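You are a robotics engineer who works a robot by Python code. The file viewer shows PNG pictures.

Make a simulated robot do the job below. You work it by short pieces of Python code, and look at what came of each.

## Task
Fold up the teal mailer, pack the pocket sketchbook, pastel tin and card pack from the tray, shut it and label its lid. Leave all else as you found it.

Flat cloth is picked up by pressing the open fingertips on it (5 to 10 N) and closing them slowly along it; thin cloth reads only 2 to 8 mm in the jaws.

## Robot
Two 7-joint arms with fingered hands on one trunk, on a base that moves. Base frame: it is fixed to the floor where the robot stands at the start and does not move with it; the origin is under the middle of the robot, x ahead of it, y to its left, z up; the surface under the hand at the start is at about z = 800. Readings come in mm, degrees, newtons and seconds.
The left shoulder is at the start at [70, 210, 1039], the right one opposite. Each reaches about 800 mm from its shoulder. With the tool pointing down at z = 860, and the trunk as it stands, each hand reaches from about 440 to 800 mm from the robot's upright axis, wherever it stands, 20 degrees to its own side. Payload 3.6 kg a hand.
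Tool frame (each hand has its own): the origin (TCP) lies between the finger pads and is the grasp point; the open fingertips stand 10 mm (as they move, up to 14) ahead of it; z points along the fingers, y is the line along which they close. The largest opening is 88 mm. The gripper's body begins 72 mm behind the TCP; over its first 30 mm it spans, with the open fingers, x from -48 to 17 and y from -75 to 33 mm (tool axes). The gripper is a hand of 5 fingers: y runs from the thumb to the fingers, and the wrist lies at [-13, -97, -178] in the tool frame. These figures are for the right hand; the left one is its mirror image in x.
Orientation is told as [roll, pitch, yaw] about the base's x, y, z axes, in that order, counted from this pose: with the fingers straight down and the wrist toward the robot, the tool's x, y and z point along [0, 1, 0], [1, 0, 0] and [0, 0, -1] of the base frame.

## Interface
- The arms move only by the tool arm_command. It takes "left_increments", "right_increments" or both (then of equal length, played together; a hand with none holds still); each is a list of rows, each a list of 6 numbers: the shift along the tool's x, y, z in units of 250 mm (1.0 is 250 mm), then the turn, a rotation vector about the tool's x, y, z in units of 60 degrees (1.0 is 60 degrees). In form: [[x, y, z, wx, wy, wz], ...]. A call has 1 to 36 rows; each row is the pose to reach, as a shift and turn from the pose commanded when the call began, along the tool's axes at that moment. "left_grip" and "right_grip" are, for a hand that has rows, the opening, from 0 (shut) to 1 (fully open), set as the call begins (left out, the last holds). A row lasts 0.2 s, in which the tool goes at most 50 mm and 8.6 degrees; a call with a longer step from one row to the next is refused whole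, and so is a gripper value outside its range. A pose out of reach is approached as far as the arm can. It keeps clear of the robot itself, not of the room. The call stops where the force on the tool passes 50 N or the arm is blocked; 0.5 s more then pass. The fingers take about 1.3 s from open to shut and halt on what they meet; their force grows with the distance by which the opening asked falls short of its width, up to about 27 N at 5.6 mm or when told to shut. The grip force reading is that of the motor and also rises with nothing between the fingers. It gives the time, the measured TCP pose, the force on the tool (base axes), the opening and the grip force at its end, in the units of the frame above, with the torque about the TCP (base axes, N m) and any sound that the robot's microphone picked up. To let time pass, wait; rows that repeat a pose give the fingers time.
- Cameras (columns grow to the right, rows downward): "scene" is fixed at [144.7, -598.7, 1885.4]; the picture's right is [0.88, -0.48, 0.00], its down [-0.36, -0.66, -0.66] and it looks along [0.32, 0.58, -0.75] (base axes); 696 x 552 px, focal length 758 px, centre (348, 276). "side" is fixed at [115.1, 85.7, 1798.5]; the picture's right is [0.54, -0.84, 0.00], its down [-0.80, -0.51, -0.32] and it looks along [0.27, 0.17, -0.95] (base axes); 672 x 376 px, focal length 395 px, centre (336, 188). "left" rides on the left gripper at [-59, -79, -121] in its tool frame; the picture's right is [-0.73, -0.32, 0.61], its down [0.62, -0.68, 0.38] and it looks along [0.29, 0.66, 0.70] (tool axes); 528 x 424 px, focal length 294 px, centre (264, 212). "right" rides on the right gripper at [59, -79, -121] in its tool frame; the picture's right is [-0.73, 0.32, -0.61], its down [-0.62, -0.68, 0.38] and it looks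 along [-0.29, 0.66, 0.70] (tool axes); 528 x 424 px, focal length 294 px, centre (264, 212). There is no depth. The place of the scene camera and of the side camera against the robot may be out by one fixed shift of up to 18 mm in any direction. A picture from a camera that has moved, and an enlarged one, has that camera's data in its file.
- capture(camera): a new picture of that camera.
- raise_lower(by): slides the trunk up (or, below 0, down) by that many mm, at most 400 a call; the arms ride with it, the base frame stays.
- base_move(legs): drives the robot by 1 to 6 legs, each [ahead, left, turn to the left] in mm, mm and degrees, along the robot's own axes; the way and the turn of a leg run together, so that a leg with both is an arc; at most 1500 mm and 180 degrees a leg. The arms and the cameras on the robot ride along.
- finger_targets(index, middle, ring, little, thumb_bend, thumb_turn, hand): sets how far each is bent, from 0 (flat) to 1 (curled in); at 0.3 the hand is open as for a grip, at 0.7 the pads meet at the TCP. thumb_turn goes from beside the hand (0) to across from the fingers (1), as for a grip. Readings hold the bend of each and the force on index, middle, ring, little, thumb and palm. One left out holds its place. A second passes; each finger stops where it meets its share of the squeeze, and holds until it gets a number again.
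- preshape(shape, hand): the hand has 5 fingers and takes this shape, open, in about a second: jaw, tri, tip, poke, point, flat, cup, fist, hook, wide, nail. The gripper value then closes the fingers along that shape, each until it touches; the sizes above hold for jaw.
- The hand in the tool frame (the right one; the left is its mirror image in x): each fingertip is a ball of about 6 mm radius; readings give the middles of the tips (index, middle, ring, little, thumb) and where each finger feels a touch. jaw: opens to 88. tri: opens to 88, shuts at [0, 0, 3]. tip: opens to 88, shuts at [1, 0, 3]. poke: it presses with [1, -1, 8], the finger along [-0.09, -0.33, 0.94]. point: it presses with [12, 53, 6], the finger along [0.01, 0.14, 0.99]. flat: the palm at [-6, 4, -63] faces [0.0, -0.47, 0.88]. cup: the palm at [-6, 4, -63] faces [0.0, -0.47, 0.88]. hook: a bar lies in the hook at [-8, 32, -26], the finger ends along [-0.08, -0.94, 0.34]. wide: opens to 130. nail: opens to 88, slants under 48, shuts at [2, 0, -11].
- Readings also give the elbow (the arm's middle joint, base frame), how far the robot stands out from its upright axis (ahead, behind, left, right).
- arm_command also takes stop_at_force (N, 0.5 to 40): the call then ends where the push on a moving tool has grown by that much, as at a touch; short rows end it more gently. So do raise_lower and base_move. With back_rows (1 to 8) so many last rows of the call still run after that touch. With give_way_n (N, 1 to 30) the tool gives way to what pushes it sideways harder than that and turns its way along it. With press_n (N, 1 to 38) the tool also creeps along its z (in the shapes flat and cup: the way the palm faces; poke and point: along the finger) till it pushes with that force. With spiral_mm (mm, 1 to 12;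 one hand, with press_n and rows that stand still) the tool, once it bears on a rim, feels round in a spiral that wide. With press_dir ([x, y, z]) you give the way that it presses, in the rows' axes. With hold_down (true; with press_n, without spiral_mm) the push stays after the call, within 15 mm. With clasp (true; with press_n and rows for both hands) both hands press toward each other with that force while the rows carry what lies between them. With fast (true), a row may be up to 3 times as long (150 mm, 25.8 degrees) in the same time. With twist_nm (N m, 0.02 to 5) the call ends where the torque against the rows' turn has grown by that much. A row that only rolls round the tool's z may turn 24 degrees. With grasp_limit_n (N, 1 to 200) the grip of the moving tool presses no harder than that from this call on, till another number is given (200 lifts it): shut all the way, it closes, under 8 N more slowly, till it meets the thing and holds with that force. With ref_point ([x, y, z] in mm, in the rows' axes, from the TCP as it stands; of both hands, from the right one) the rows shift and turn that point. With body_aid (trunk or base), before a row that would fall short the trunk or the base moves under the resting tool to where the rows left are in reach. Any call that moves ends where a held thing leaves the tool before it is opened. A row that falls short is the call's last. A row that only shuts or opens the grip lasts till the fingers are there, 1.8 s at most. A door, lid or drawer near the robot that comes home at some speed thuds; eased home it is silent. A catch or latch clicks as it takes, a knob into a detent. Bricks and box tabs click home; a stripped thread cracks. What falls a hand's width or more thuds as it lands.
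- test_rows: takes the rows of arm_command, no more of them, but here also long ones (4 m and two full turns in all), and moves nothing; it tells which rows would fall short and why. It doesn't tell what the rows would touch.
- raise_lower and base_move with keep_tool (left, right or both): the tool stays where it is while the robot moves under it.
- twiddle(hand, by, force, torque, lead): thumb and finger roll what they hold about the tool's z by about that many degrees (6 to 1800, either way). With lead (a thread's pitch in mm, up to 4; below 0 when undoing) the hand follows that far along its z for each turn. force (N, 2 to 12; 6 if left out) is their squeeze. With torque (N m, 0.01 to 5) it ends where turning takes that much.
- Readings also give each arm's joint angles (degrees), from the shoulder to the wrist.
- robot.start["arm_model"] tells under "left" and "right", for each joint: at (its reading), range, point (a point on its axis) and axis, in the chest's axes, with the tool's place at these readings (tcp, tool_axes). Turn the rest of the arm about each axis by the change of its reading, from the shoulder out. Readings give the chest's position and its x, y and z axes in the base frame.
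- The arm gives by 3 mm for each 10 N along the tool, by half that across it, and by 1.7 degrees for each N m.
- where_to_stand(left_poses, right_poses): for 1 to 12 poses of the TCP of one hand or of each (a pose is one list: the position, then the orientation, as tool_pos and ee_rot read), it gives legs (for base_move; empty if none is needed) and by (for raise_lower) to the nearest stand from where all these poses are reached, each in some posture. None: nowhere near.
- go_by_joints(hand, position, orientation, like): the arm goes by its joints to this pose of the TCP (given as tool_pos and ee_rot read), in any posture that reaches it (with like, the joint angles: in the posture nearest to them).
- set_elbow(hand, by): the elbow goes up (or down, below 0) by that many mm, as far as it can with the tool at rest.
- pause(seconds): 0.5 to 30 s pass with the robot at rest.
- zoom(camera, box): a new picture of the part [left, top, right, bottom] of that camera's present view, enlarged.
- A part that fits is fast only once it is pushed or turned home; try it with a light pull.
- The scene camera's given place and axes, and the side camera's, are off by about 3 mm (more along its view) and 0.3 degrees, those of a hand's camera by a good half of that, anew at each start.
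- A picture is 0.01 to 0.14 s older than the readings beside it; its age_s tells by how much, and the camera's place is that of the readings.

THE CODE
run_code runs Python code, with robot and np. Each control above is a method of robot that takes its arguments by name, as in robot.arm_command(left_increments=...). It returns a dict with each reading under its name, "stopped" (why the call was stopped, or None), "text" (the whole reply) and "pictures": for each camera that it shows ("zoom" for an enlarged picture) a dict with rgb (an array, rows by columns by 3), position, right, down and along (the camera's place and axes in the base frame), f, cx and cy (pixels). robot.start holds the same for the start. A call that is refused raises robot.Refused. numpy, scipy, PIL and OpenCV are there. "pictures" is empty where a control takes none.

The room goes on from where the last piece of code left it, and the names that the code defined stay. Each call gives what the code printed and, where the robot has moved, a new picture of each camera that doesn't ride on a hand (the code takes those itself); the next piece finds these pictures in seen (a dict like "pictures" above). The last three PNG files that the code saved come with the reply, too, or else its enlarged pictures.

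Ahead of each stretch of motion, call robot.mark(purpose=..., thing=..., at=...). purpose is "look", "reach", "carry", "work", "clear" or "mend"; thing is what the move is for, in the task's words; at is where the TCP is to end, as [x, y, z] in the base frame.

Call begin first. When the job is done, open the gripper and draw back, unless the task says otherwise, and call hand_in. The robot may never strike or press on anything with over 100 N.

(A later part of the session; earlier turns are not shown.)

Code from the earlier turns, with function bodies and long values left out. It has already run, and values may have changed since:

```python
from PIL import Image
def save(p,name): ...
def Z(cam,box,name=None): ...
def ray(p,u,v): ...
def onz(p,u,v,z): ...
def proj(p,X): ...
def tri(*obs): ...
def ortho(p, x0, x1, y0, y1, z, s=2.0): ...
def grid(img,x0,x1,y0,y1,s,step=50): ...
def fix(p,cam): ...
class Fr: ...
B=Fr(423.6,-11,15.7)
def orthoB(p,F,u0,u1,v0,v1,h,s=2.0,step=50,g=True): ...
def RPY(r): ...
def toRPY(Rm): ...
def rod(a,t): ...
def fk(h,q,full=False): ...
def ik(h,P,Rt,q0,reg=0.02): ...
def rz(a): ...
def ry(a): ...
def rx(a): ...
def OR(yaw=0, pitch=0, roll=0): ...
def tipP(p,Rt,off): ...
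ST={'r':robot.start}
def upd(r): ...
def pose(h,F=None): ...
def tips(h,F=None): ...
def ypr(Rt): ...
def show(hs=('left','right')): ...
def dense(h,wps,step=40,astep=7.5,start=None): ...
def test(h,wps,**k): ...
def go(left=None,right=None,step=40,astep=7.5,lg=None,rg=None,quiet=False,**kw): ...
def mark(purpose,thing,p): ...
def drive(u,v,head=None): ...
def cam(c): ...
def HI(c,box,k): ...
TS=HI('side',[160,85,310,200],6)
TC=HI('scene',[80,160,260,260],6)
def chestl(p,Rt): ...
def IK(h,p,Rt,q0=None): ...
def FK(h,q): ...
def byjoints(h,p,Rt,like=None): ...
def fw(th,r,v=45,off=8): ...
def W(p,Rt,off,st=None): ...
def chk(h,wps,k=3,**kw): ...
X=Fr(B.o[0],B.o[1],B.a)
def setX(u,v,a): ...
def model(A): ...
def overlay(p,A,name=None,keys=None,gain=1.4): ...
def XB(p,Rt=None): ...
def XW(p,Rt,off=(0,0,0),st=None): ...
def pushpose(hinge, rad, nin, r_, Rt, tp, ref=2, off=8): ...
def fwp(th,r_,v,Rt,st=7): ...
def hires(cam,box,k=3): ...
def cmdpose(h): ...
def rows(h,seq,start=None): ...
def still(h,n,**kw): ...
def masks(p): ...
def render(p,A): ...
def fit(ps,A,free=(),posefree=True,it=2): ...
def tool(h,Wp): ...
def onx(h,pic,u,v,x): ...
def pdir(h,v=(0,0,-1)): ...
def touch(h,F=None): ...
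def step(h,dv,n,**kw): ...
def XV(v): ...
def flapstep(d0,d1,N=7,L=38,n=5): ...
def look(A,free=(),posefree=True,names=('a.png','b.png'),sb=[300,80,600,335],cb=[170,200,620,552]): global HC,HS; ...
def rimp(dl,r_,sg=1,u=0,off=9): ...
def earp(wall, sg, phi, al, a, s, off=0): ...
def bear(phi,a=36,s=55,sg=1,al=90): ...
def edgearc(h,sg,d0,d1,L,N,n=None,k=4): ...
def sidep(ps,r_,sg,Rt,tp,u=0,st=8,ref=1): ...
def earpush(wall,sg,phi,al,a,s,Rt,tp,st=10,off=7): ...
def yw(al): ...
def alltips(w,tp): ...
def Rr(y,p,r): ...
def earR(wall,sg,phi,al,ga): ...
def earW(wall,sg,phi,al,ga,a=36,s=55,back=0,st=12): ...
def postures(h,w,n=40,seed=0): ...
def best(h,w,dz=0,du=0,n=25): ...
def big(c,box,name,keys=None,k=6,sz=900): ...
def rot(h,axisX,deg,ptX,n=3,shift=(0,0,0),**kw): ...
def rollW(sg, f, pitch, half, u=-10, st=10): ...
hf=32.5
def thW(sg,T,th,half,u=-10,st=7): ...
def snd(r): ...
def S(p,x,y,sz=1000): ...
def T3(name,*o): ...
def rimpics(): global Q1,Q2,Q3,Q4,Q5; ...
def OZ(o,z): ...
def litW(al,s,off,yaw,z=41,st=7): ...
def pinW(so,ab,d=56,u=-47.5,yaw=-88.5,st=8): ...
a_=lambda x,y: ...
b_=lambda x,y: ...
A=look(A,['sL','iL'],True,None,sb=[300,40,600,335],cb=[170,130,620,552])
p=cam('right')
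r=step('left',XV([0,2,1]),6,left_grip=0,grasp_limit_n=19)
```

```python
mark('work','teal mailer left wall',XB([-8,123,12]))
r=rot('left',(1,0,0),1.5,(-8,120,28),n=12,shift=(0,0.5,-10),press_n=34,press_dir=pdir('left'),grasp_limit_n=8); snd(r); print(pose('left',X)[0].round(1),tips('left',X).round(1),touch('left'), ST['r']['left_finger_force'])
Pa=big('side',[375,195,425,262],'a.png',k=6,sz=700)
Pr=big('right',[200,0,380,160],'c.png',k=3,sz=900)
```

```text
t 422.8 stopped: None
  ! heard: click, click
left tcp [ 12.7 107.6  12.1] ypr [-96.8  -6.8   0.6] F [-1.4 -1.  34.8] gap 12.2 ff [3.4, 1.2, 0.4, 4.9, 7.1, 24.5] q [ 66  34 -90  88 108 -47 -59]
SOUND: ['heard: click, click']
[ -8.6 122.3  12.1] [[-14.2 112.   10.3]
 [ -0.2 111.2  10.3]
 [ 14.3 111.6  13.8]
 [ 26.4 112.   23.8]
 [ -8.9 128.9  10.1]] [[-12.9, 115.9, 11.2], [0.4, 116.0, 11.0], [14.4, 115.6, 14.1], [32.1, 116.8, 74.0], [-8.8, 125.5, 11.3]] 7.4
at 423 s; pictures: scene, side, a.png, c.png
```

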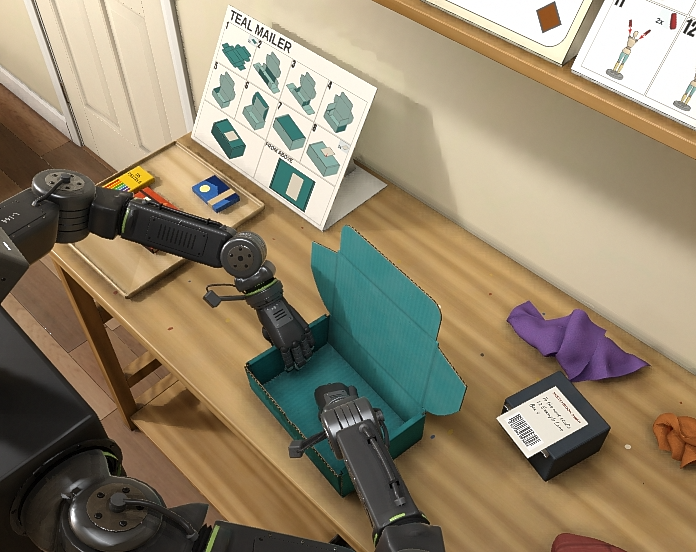

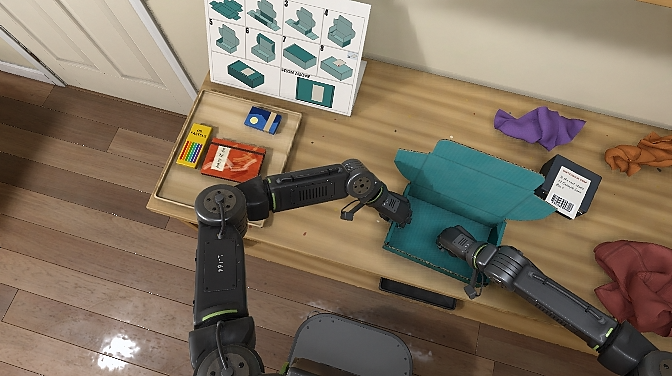

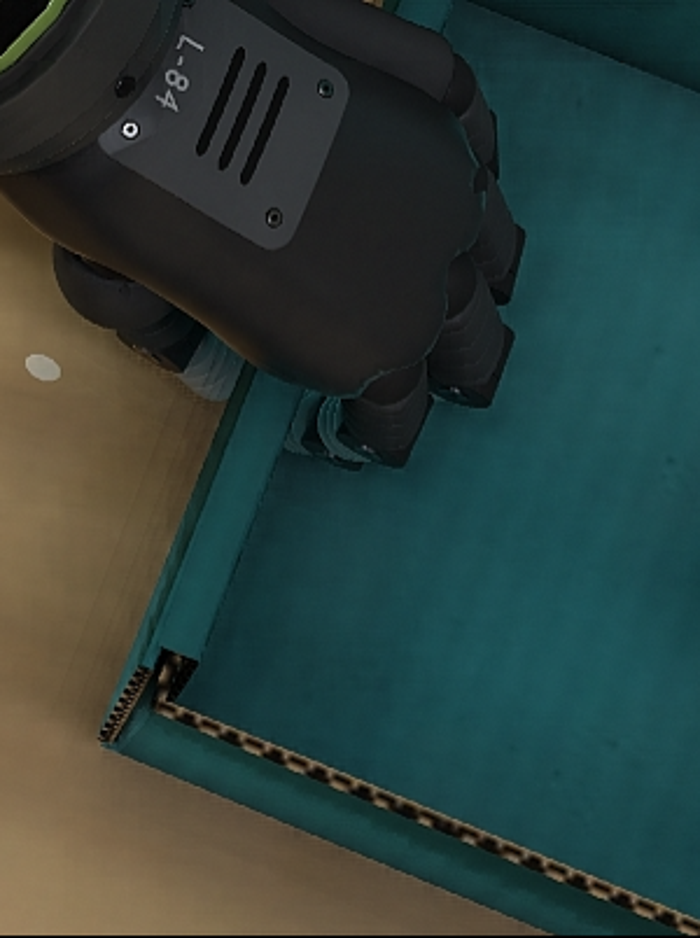

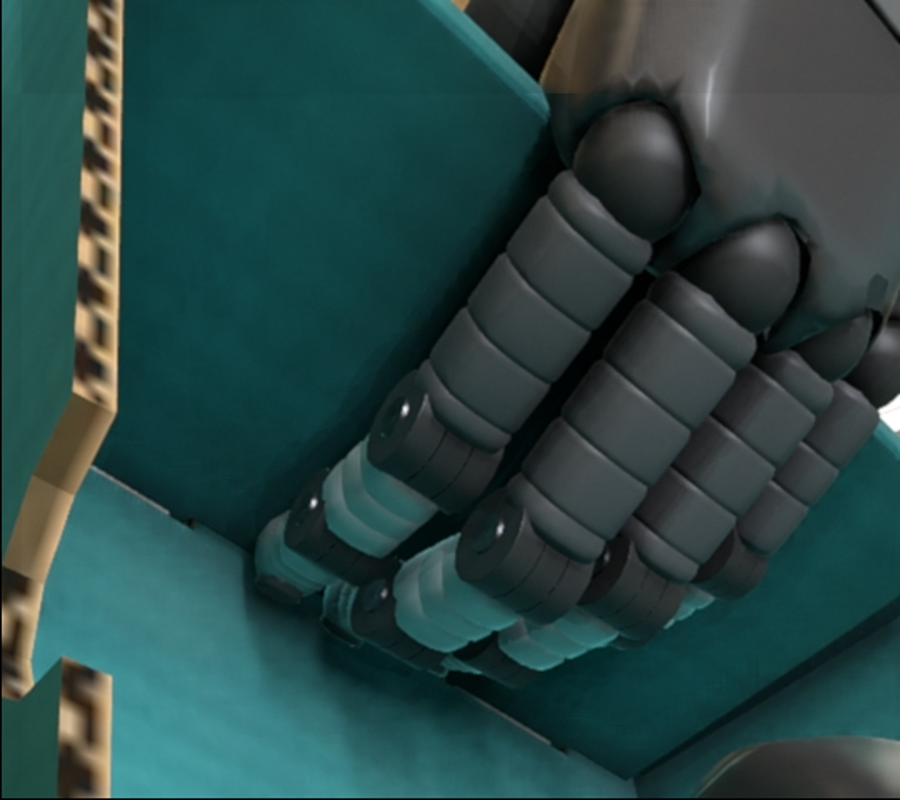

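```python
p,Rt=pose('left'); wl=[(p+[0,0,14],Rt,7),(p+[0,0,100],Rt,25)]
mark('clear','teal mailer left wall',wl[-1][0])
r=go(left=wl,lg=0.36); snd(r)
print(TS['rgb'].shape,TC['rgb'].shape); save(TS,'a.png'); save(TC,'b.png')
```

```text
t 424.7 stopped: None
left tcp [ 14.5 109.8 108.5] ypr [-96.5  -6.5  -0.1] F [ 0.6  0.4 -0.8] gap 33.0 ff [0.0, 0.0, 0.0, 0.0, 0.1, 0.0] q [ 76  38 -87  97 110 -53 -48]
SOUND: []
(690, 900, 3) (600, 1080, 3)
at 425 s; pictures: scene, side, a.png, b.png
```

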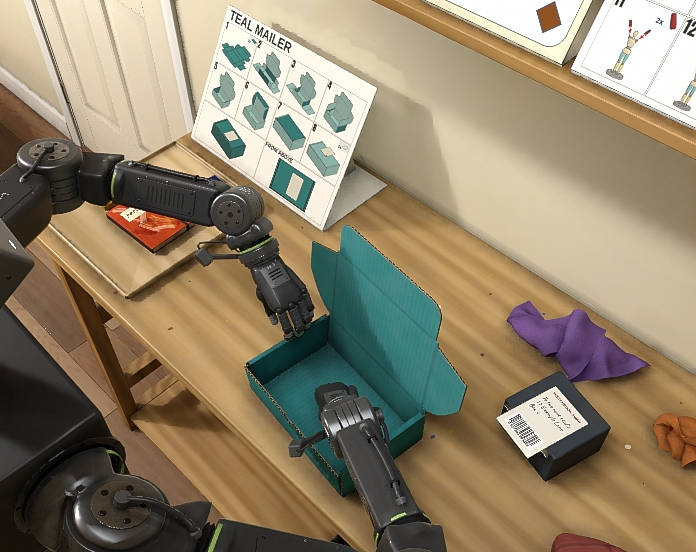

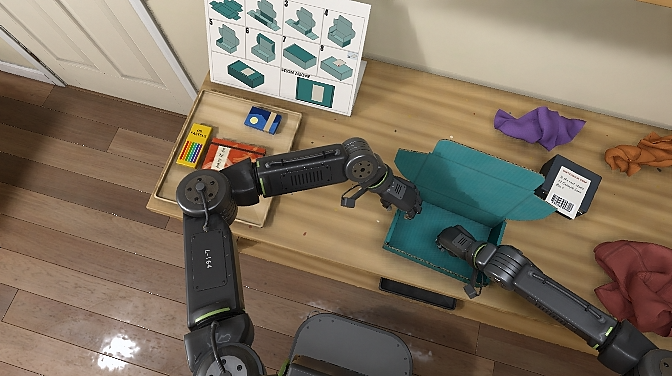

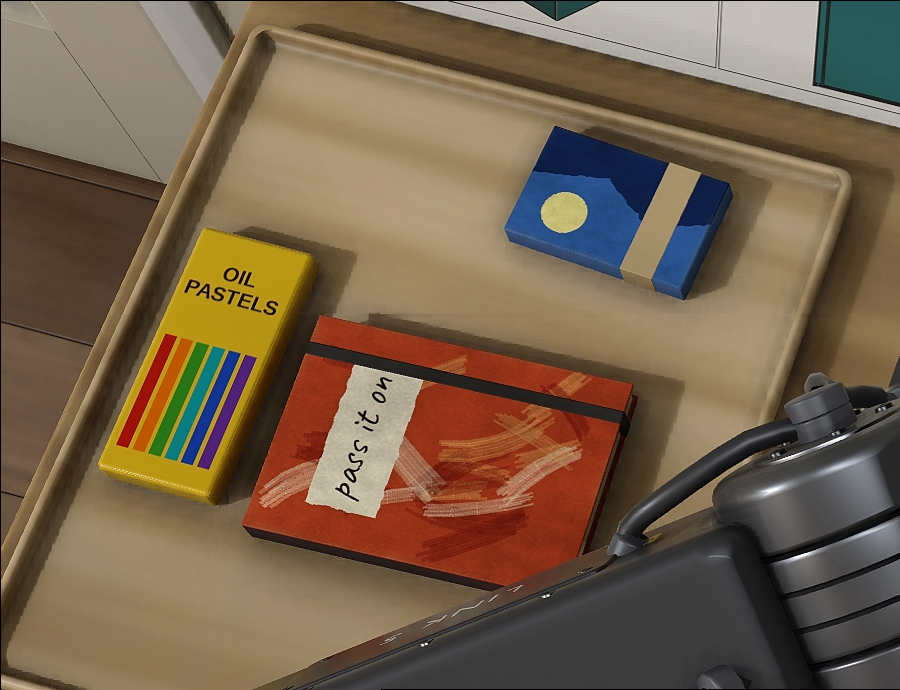

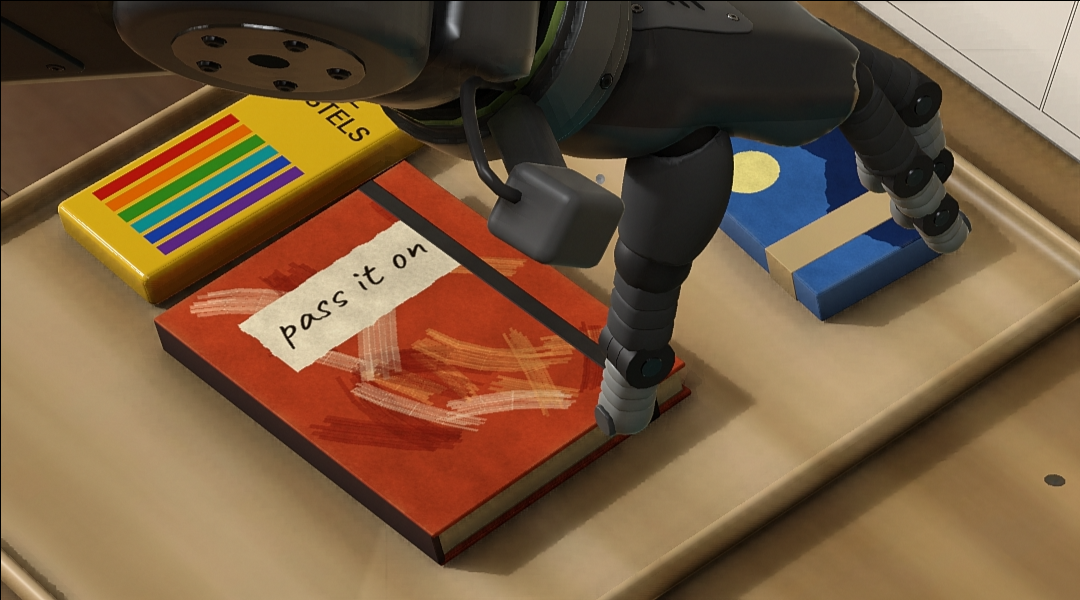

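```python
def TB(name,*o):
    x,e=tri(*o); print(name,B.l(x).round(1),np.round(e,1)); return B.l(x)
def OB(p,x,y,z): return B.l(onz(p,x,y,800+z))
b1=TB('book FL',(TS,243,527),(TC,154,316)); b2=TB('book BL',(TS,320,316),(TC,404,162)); b3=TB('book BR',(TS,633,383),(TC,685,363))
TB('book FL bottom',(TS,249,535),(TC,163,350)); TB('book BR bottom',(TS,637,397),(TC,690,392))
t1=TB('tin FL',(TS,100,462),(TC,60,207)); t2=TB('tin FR',(TS,212,492),(TC,143,277)); TB('tin FR bottom',(TS,217,504),(TC,153,303))
c1=TB('card FR',(TS,683,285),(TC,815,292)); TB('card FR bottom',(TS,686,299),(TC,822,320))
zb=(b1[2]+b2[2]+b3[2])/3; zt=(t1[2]+t2[2])/2; zc=c1[2]
def rect(P):
    P=np.array(P); c=P.mean(0); e1=(P[1]-P[0]+P[2]-P[3])/2; e2=(P[3]-P[0]+P[2]-P[1])/2
    print('centre',c.round(1),'len1',np.linalg.norm(e1).round(1),'dir',np.degrees(np.arctan2(e1[1],e1[0])).round(1),'len2',np.linalg.norm(e2).round(1),'dir',np.degrees(np.arctan2(e2[1],e2[0])).round(1)); print(P.round(1)); return c
BK=rect([OB(TC,438,537,zb),b3,b2,b1])
TI=rect([OB(TS,212,494,zt),OB(TS,316,254,zt),OB(TS,205,226,zt),OB(TS,97,465,zt)])
CD=rect([OB(TS,683,285,zc),OB(TS,730,183,zc),OB(TS,556,126,zc),OB(TS,505,229,zc)])
print('tray',OB(TS,262,28,15).round(),OB(TS,848,172,15).round(),OB(TS,3,680,15).round())
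print(TB('tray corner',(TS,848,172),(TC,1085,262)))
Ps=big('side',[140,0,380,240],'a.png',k=3,sz=1000)
```

```text
book FL [ -7.8 632.5  17.3] [0.7 0.7]
book BL [ 98.4 641.2  13.9] [1.4 1.4]
book BR [107.6 491.7  15.4] [1.4 1.4]
book FL bottom [ -5.8 638.2  -3.6] [1.4 1.4]
book BR bottom [107.  491.8   2. ] [1.2 1.2]
tin FL [  3.6 711.1   8.3] [2.1 2.1]
tin FR [  2.5 653.5  15.2] [2.4 2.4]
tin FR bottom [  2.9 656.2   0.2] [1.4 1.4]
card FR [158.6 485.6  18.6] [2.1 2.1]
card FR bottom [159.2 486.4   4. ] [1.5 1.5]
centre [ 49.9 562.1  15.5] len1 106.5 dir 4.6 len2 149.7 dir 93.5
[[  1.5 483.2  15.5]
 [107.6 491.7  15.4]
 [ 98.4 641.2  13.9]
 [ -7.8 632.5  17.3]]
centre [ 66.5 682.9  11.7] len1 125.0 dir 0.7 len2 55.2 dir 91.8
[[  5.  654.5  11.7]
 [129.7 656.1  11.7]
 [128.3 711.3  11.7]
 [  3.  709.6  11.7]]
centre [190.9 528.1  18.6] len1 56.9 dir -3.3 len2 88.5 dir 87.3
[[160.8 485.5  18.6]
 [216.9 482.3  18.6]
 [221.8 570.6  18.6]
 [164.2 574.   18.6]]
tray [233. 726.  15.] [240. 432.  15.] [-102.  705.   15.]
tray corner [232.7 430.8  21.8] [3.6 3.6]
[232.66350694 430.83971631  21.79893148]
at 425 s; pictures: a.png
```

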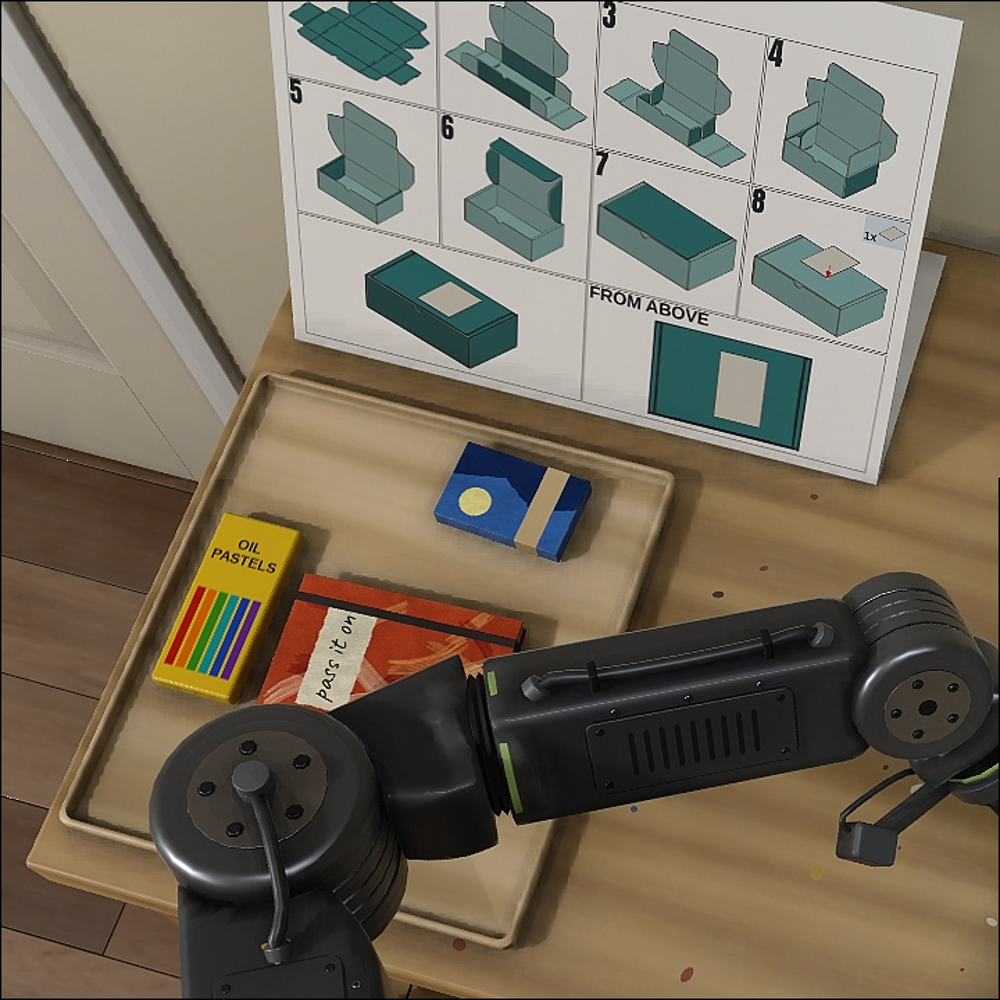

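```python
p,Rt=pose('right')
wr=[(p+[0,0,10],Rt,10),(p+[0,0,105],Rt,32),XB([-40,-150,150],OR(65,-15))+(35,),XB([-50,-240,150],OR(62,-25))+(35,)]
wl=[(np.array([20,260,135.]),OR(-65,-5),40),(np.array([48,558,85.]),OR(4,0),40)]
test('left',wl); test('right',wr)
mark('reach','pocket sketchbook',[48,558,11])
r=go(left=wl,right=wr,rg=0.6); snd(r)
r=upd(robot.preshape(shape='wide',hand='left')); show(('left',)); print(ST['r']['left_fingertips'])
Pl=cam('left'); Image.fromarray(np.asarray(Pl['rgb'])).resize((1056,848)).save('a.png')
```

```text
left 15 every row is in reach
left fingertips at the last pose, as now bent (base frame): [[339.0, 544.0, 881.0], [334.0, 557.0, 881.0], [330.0, 571.0, 884.0], [327.0, 583.0, 894.0], [296.0, 533.0, 882.0]]
right 12 every row is in reach
right fingertips at the last pose, as now bent (base frame): [[419.0, -271.0, 947.0], [430.0, -275.0, 946.0], [447.0, -274.0, 948.0], [459.0, -279.0, 958.0], [431.0, -255.0, 962.0]]
t 428.2 stopped: None
left tcp [ 45.1 558.3  82.4] ypr [ 4.1 -0.1 -0.1] F [-0.7  0.2  1.3] gap 33.6 ff [0.0, 0.0, 0.0, 0.1, 0.0, 0.0] q [ 74  85 -90  97  70 -39  27]
right tcp [ -69.  -248.8  147.2] ypr [ 55.4 -25.    0. ] F [ 0.2 -0.9 -0.1] gap 51.9 ff [0.0, 0.0, 0.0, 0.0, 0.0, 0.0] q [ 78 103 -98 116 152 -38 -86]
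SOUND: []
t 429.1 stopped: None
left tcp [ 45.1 558.2  82.3] ypr [ 4.1 -0.1  0. ] F [-0.8  0.6 -0.4] gap 128.8 ff [0.0, 0.0, 0.0, 0.0, 0.1, 0.0] q [ 74  85 -90  98  70 -39  27]
[[-5.6, 67.7, -11.0], [9.0, 68.6, -9.9], [23.3, 68.1, -11.4], [38.8, 61.6, -27.6], [0.5, -69.9, -10.6]]
at 429 s; pictures: scene, side, a.png
```

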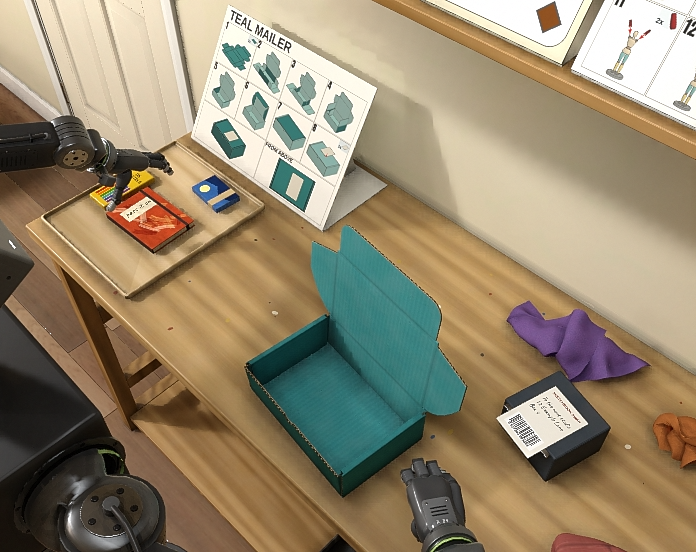

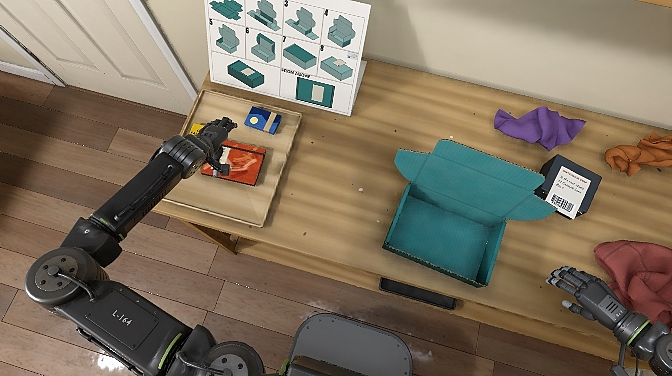

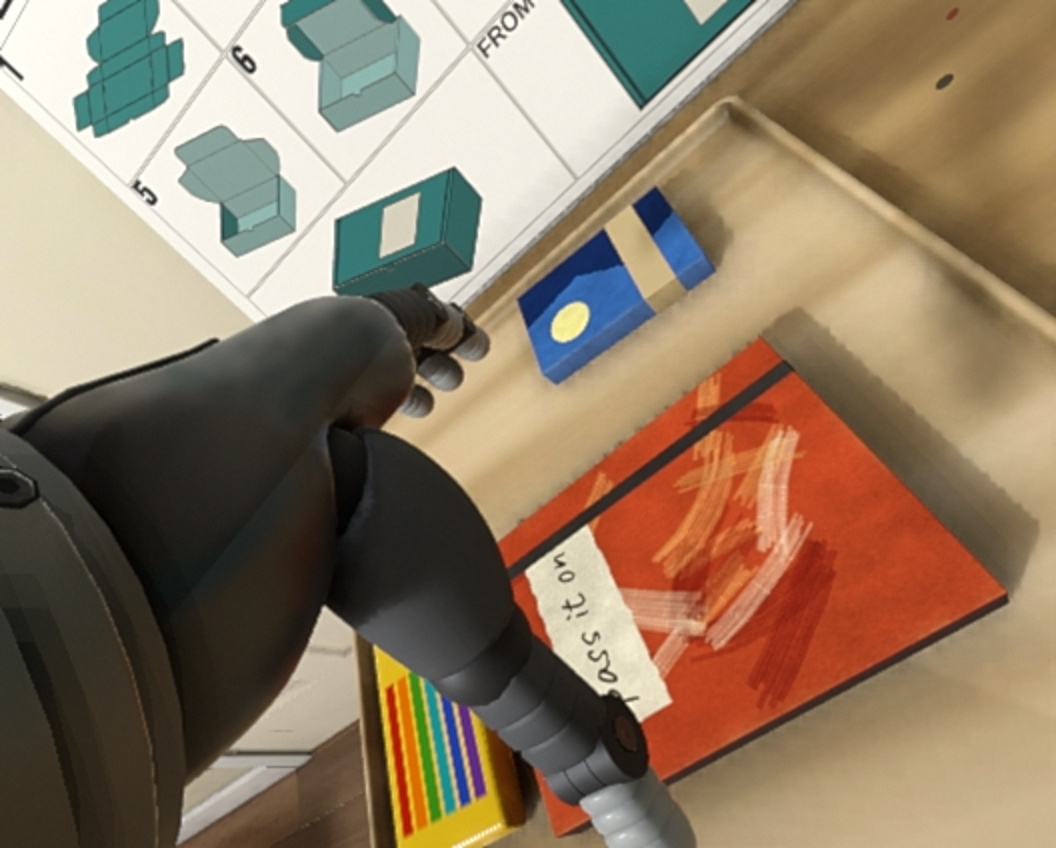

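```python
l_=lambda x,y:(Pl,x/2,y/2)
TB('book BR',l_(760,338),(TS,633,383),(TC,685,363)); TB('book FR',l_(1005,595),(TC,438,537)); TB('book FL',l_(555,836),(TS,243,527),(TC,154,316))
TB('book BR (hand+side)',l_(760,338),(TS,633,383)); TB('book BR (hand+scene)',l_(760,338),(TC,685,363))
TB('book FR bottom',l_(1008,603),(TC,443,565))
TB('card BR',l_(656,187),(TS,730,183)); TB('card BL',l_(517,299),(TS,556,126)); TB('card FL',l_(541,369),(TS,505,229)); TB('card FL bottom',l_(556,383),(TS,509,240)); TB('card FR bottom',l_(715,272),(TS,686,299),(TC,822,320))
for z in (18,21,24): print(z,[OB(*l_(*xy),z).round(1).tolist() for xy in ((760,338),(1005,595),(555,836))])
A.update(sL=90,iL=180,fL=90,bL=90); A=look(A,['b','lid','lL'],True,('b.png','c.png'),sb=[300,40,600,335],cb=[170,130,620,552])
```

```text
book BR [104.  486.3  22.7] [2.  3.3 1.6]
book FR [  0.4 479.   20.1] [0.7 0.7]
book FL [ -6.7 632.3  14.5] [3.6 1.3 2.5]
book BR (hand+side) [102.9 486.1  26.4] [2.5 2.5]
book BR (hand+scene) [102.4 484.5  23.3] [0.2 0.2]
book FR bottom [ -0.1 478.8   7.7] [1.2 1.2]
card BR [215.1 479.5  18.4] [3.1 3.1]
card BL [222.4 568.1  16.1] [3.3 3.3]
card FL [161.8 568.8  22.6] [3.4 3.4]
card FL bottom [163.2 570.6   7.9] [3.6 3.6]
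card FR bottom [156.2 482.5   8.8] [2.1 3.  1.2]
18 [[106.5, 484.2, 18.0], [1.4, 478.6, 18.0], [-6.3, 625.7, 18.0]]
21 [[104.3, 484.4, 21.0], [0.9, 478.9, 21.0], [-6.6, 623.5, 21.0]]
24 [[102.1, 484.5, 24.0], [0.4, 479.1, 24.0], [-7.0, 621.4, 24.0]]
uva [  7.1 -14.7  -6.2] {'f': 85.0, 'lL': 0.4, 'bL': 90.0, 'iL': 180.0, 'sL': 90.0, 'fL': 90.0, 'b': 85.3, 'lid': 0.0, 'fR': 90.0, 'bR': 90.0, 'iR': 180.0, 'sR': 90.0} 13701
at 429 s; pictures: b.png, c.png
```

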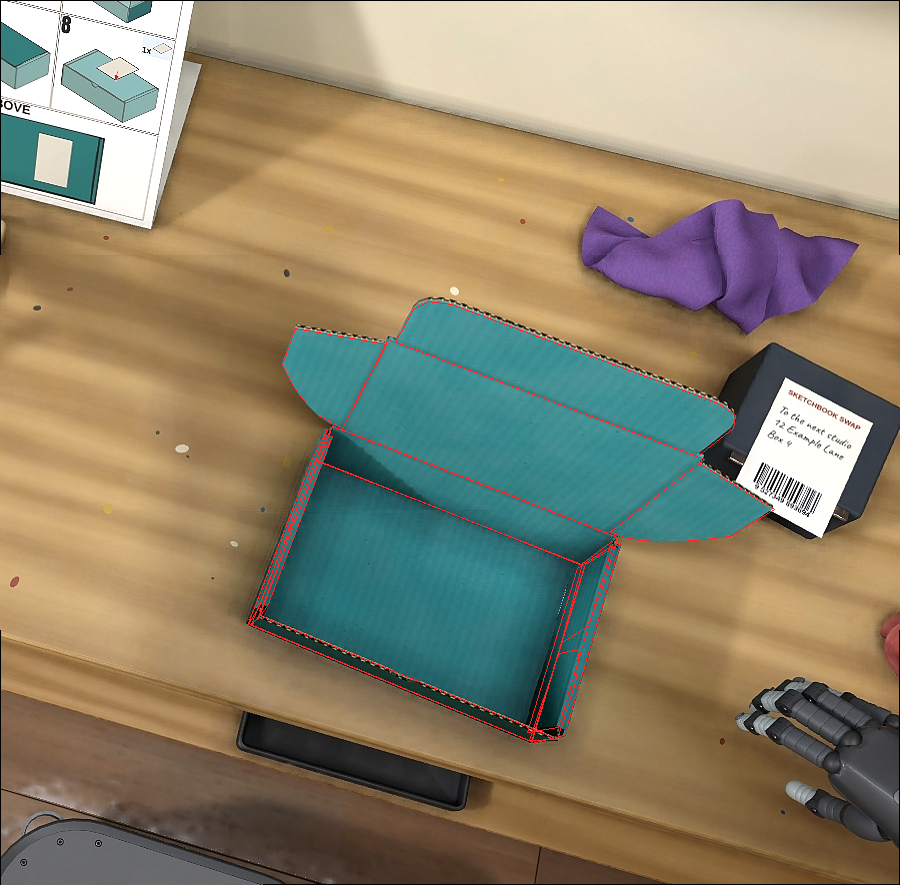

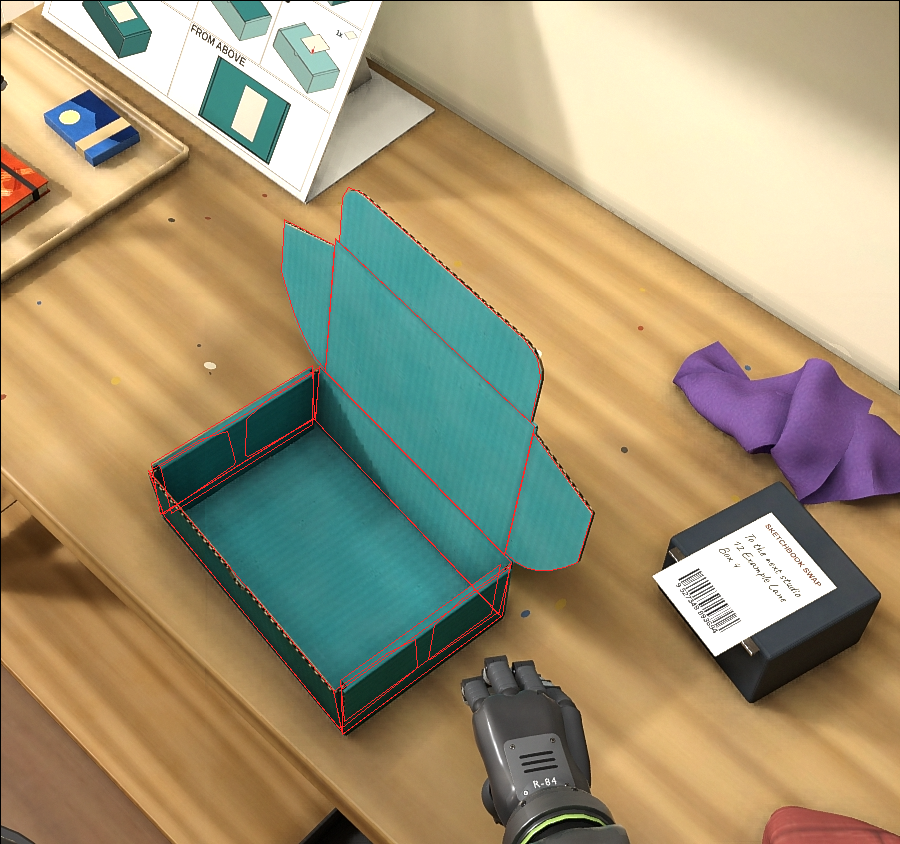

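```python
mark('reach','pocket sketchbook',[49.5,551,12])
r=go(left=[(np.array([50,551,35.]),OR(3,0),25),(np.array([50,551,12.]),OR(3,0),9)],lg=1.0); print(tips('left').round(1))
r=still('left',1,left_grip=0.55,grasp_limit_n=20); print(tips('left').round(1),touch('left',B),ST['r']['left_finger_force'])
Pl=cam('left'); Image.fromarray(np.asarray(Pl['rgb'])).resize((1056,848)).save('a.png')
big('scene',[70,130,250,290],'b.png',k=4);
```

```text
t 431.3 stopped: None
left tcp [ 50.6 551.5  13. ] ypr [ 3.   0.1 -0.2] F [0.2 0.1 0.6] gap 129.7 ff [0.1, 0.0, 0.1, 0.1, 0.0, 0.0] q [ 70  79 -97  91  65 -29  32]
[[121.1 549.5  24.8]
 [121.3 563.7  23.8]
 [120.5 578.   26.1]
 [114.1 593.2  44.7]
 [-20.4 548.4  26.4]]
t 432.7 stopped: None
left tcp [ 50.  551.5  15.1] ypr [ 3.   0.6 -0.2] F [-0.4  1.6  4.5] gap 97.6 ff [12.0, 3.1, 2.7, 0.0, 20.0, 0.0] q [ 70  79 -97  91  66 -29  30]
[[102.1 549.6  14.4]
 [101.5 563.8  12.7]
 [100.1 577.5  15.5]
 [ 95.8 590.9  30.6]
 [-12.4 547.8  19.8]] [[98.0, 549.3, 21.5], [97.3, 562.9, 13.3], [95.6, 576.9, 16.7], None, [-7.8, 547.8, 21.8]] 19.9
at 433 s; pictures: scene, side, a.png, b.png
```

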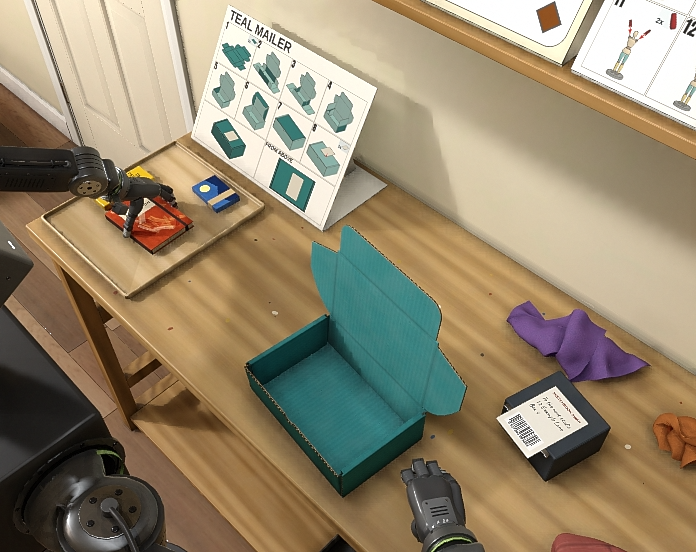

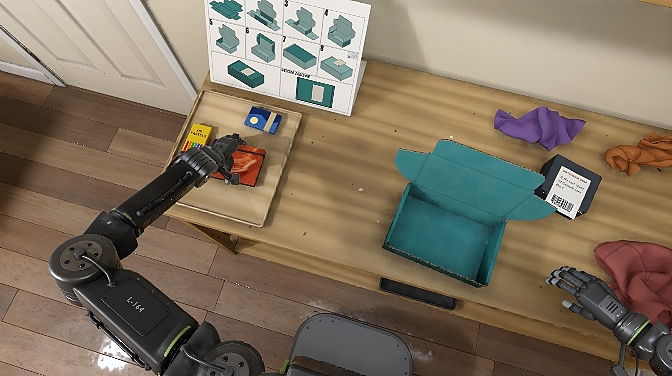

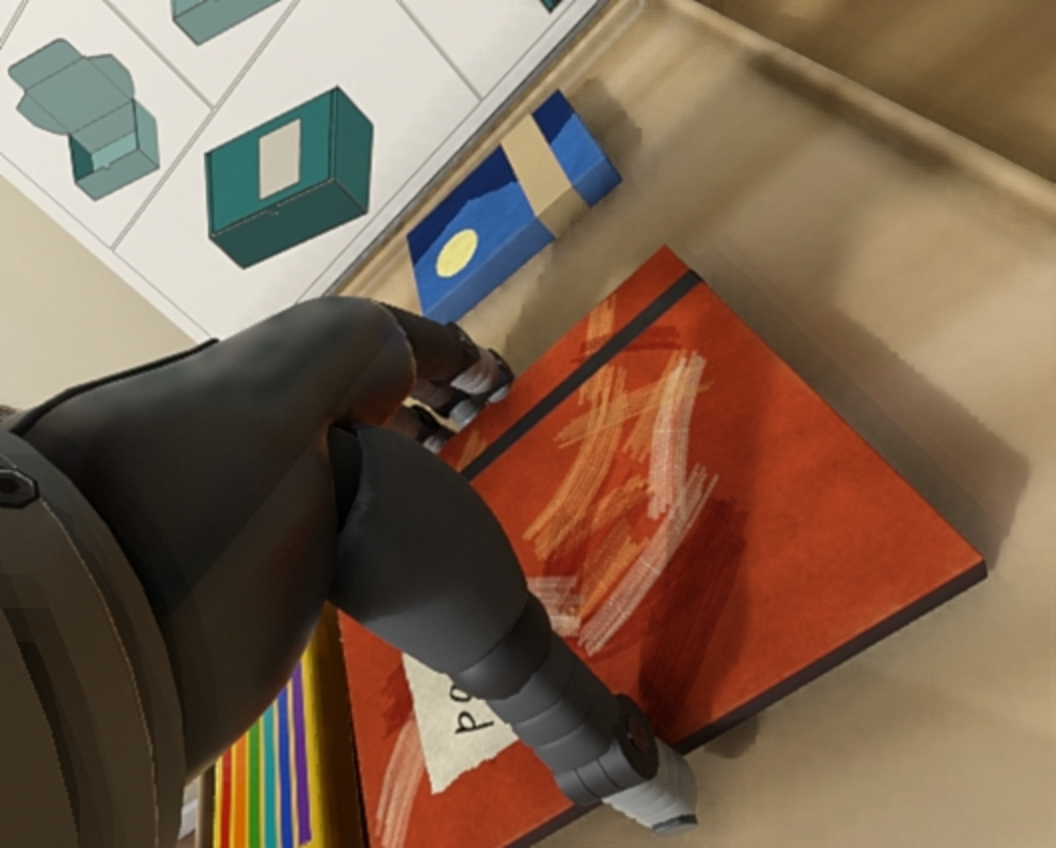

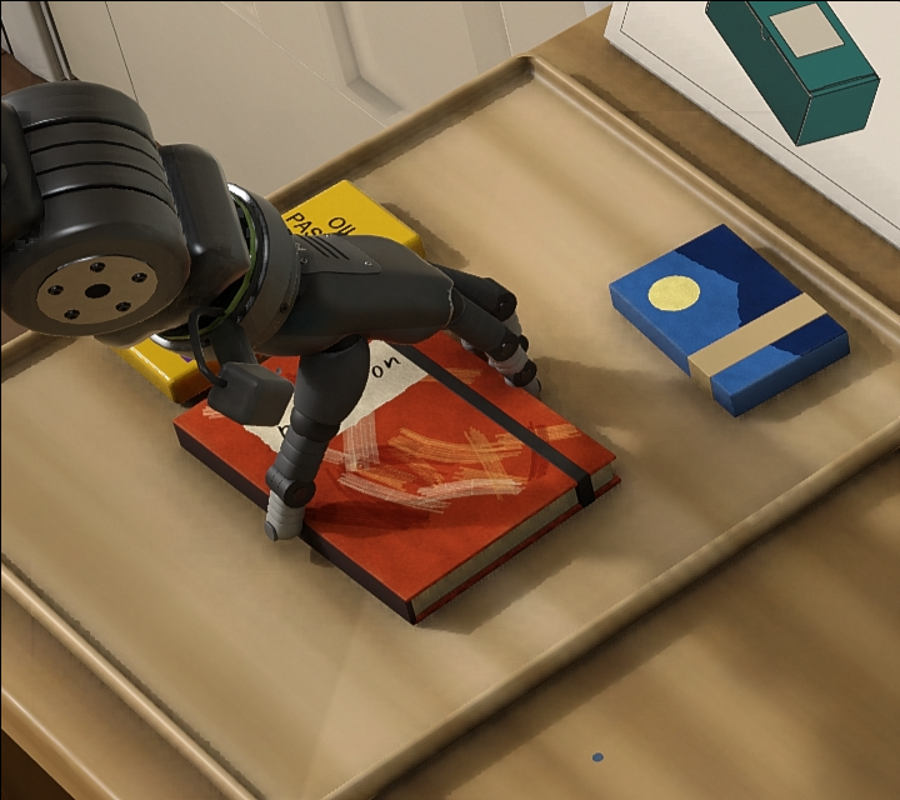

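```python
mark('carry','pocket sketchbook',XB([8,0,10]))
t0=np.array(ST['r']['left_touch'][4]); 
r=go(left=[(np.array([50,551,42.]),OR(3,0),7)]); print(tips('left').round(1),touch('left',B),ST['r']['left_finger_force'],t0,ST['r']['left_touch'][4])
Pl2=cam('left'); Image.fromarray(np.asarray(Pl2['rgb'])).resize((1056,848)).save('a.png')
big('scene',[70,130,250,290],'b.png',k=4);
```

```text
t 434.0 stopped: None
left tcp [ 50.1 551.6  41.7] ypr [ 3.  -0.4  0.3] F [-0.6 -0.6 -1.8] gap 97.3 ff [13.2, 3.9, 4.2, 0.1, 20.1, 0.1] q [ 72  81 -95  94  66 -32  30]
[[102.  549.1  41.2]
 [100.4 563.2  41.4]
 [100.2 577.5  41.7]
 [ 95.6 590.8  58.3]
 [-12.4 547.8  45.3]] [[98.6, 548.3, 47.9], [96.6, 563.1, 40.8], [95.1, 577.4, 44.5], None, [-7.6, 547.9, 46.7]] 19.7 [ -0.7 -58.   -6.1] [-0.7, -57.8, -5.4]
at 434 s; pictures: scene, side, a.png, b.png
```

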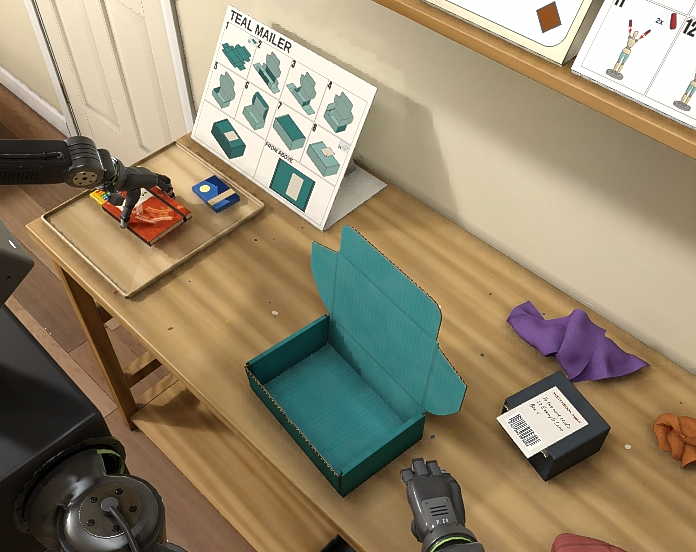

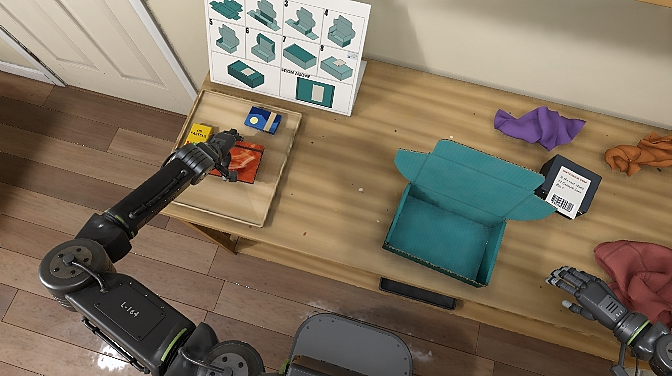

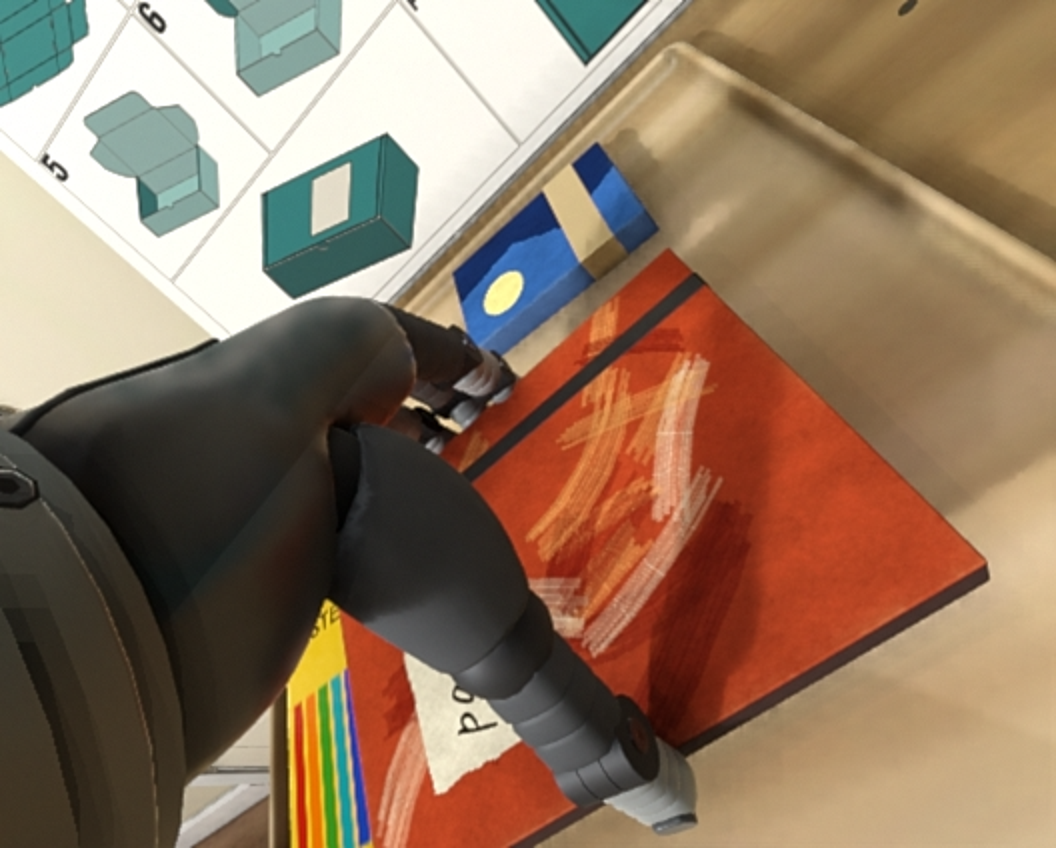

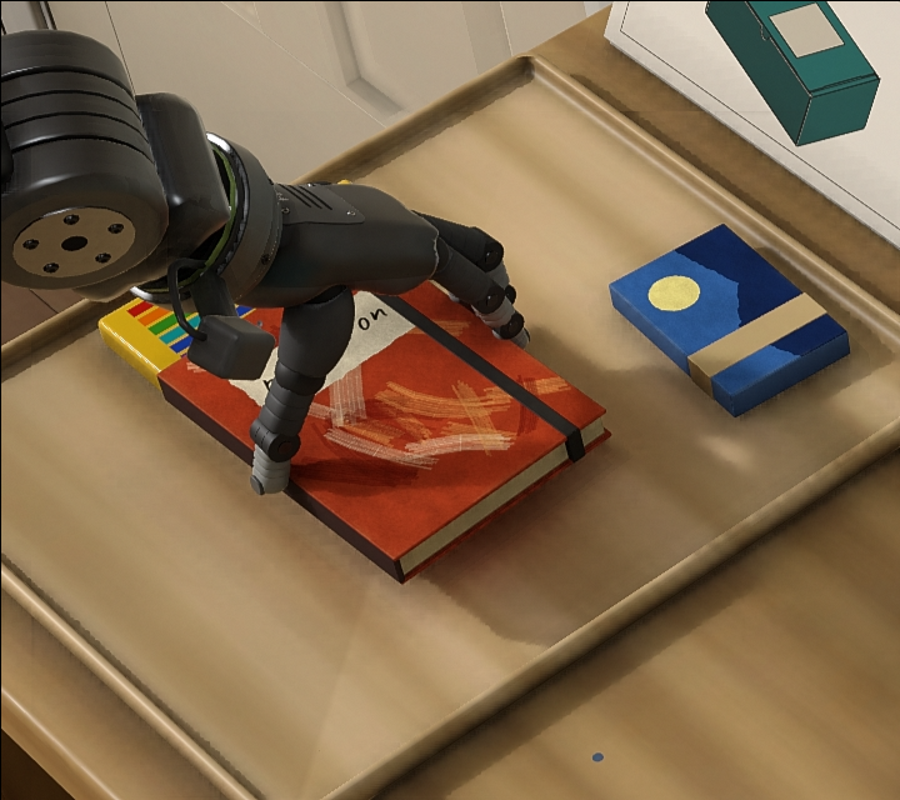

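```python
wl=[(np.array([40,440,80.]),OR(0,0),30),(np.array([22,260,116.]),OR(-4,0),35),XB([4,60,116],OR(0,0))+(35,),XB([4,-3,108],OR(0,0))+(22,),XB([4,-3,60],OR(0,0))+(17,)]
test('left',wl+[XB([4,-3,10],OR(0,0))])
r=go(left=wl); snd(r); print(pose('left',X)[0].round(1),tips('left',X).round(1),touch('left'))
big('side',[370,170,520,300],'a.png',k=4);big('scene',[220,290,440,510],'b.png',k=3);
```

```text
left 25 every row is in reach
left fingertips at the last pose, as now bent (base frame): [[492.0, -21.0, 811.0], [488.0, -7.0, 811.0], [486.0, 7.0, 812.0], [480.0, 20.0, 828.0], [379.0, -36.0, 816.0]]
t 439.6 stopped: None
left tcp [ 11.9 -18.3  60.9] ypr [-6.1 -0.1 -0.2] F [ 0.9  0.1 -2.3] gap 95.6 ff [13.2, 3.3, 4.2, 0.0, 19.3, 0.1] q [  94   -1 -117   98   50  -70  108]
SOUND: []
[ 5.1 -3.1 60.9] [[ 55.5  -8.4  60.1]
 [ 54.3   5.5  58.2]
 [ 55.2  19.1  59.9]
 [ 52.6  33.9  77. ]
 [-57.8  -4.4  64.9]] [[50.9, -9.5, 65.6], [50.9, 5.9, 59.0], [51.1, 19.1, 61.5], None, [-53.8, -3.8, 65.4]]
at 440 s; pictures: scene, side, a.png, b.png
```

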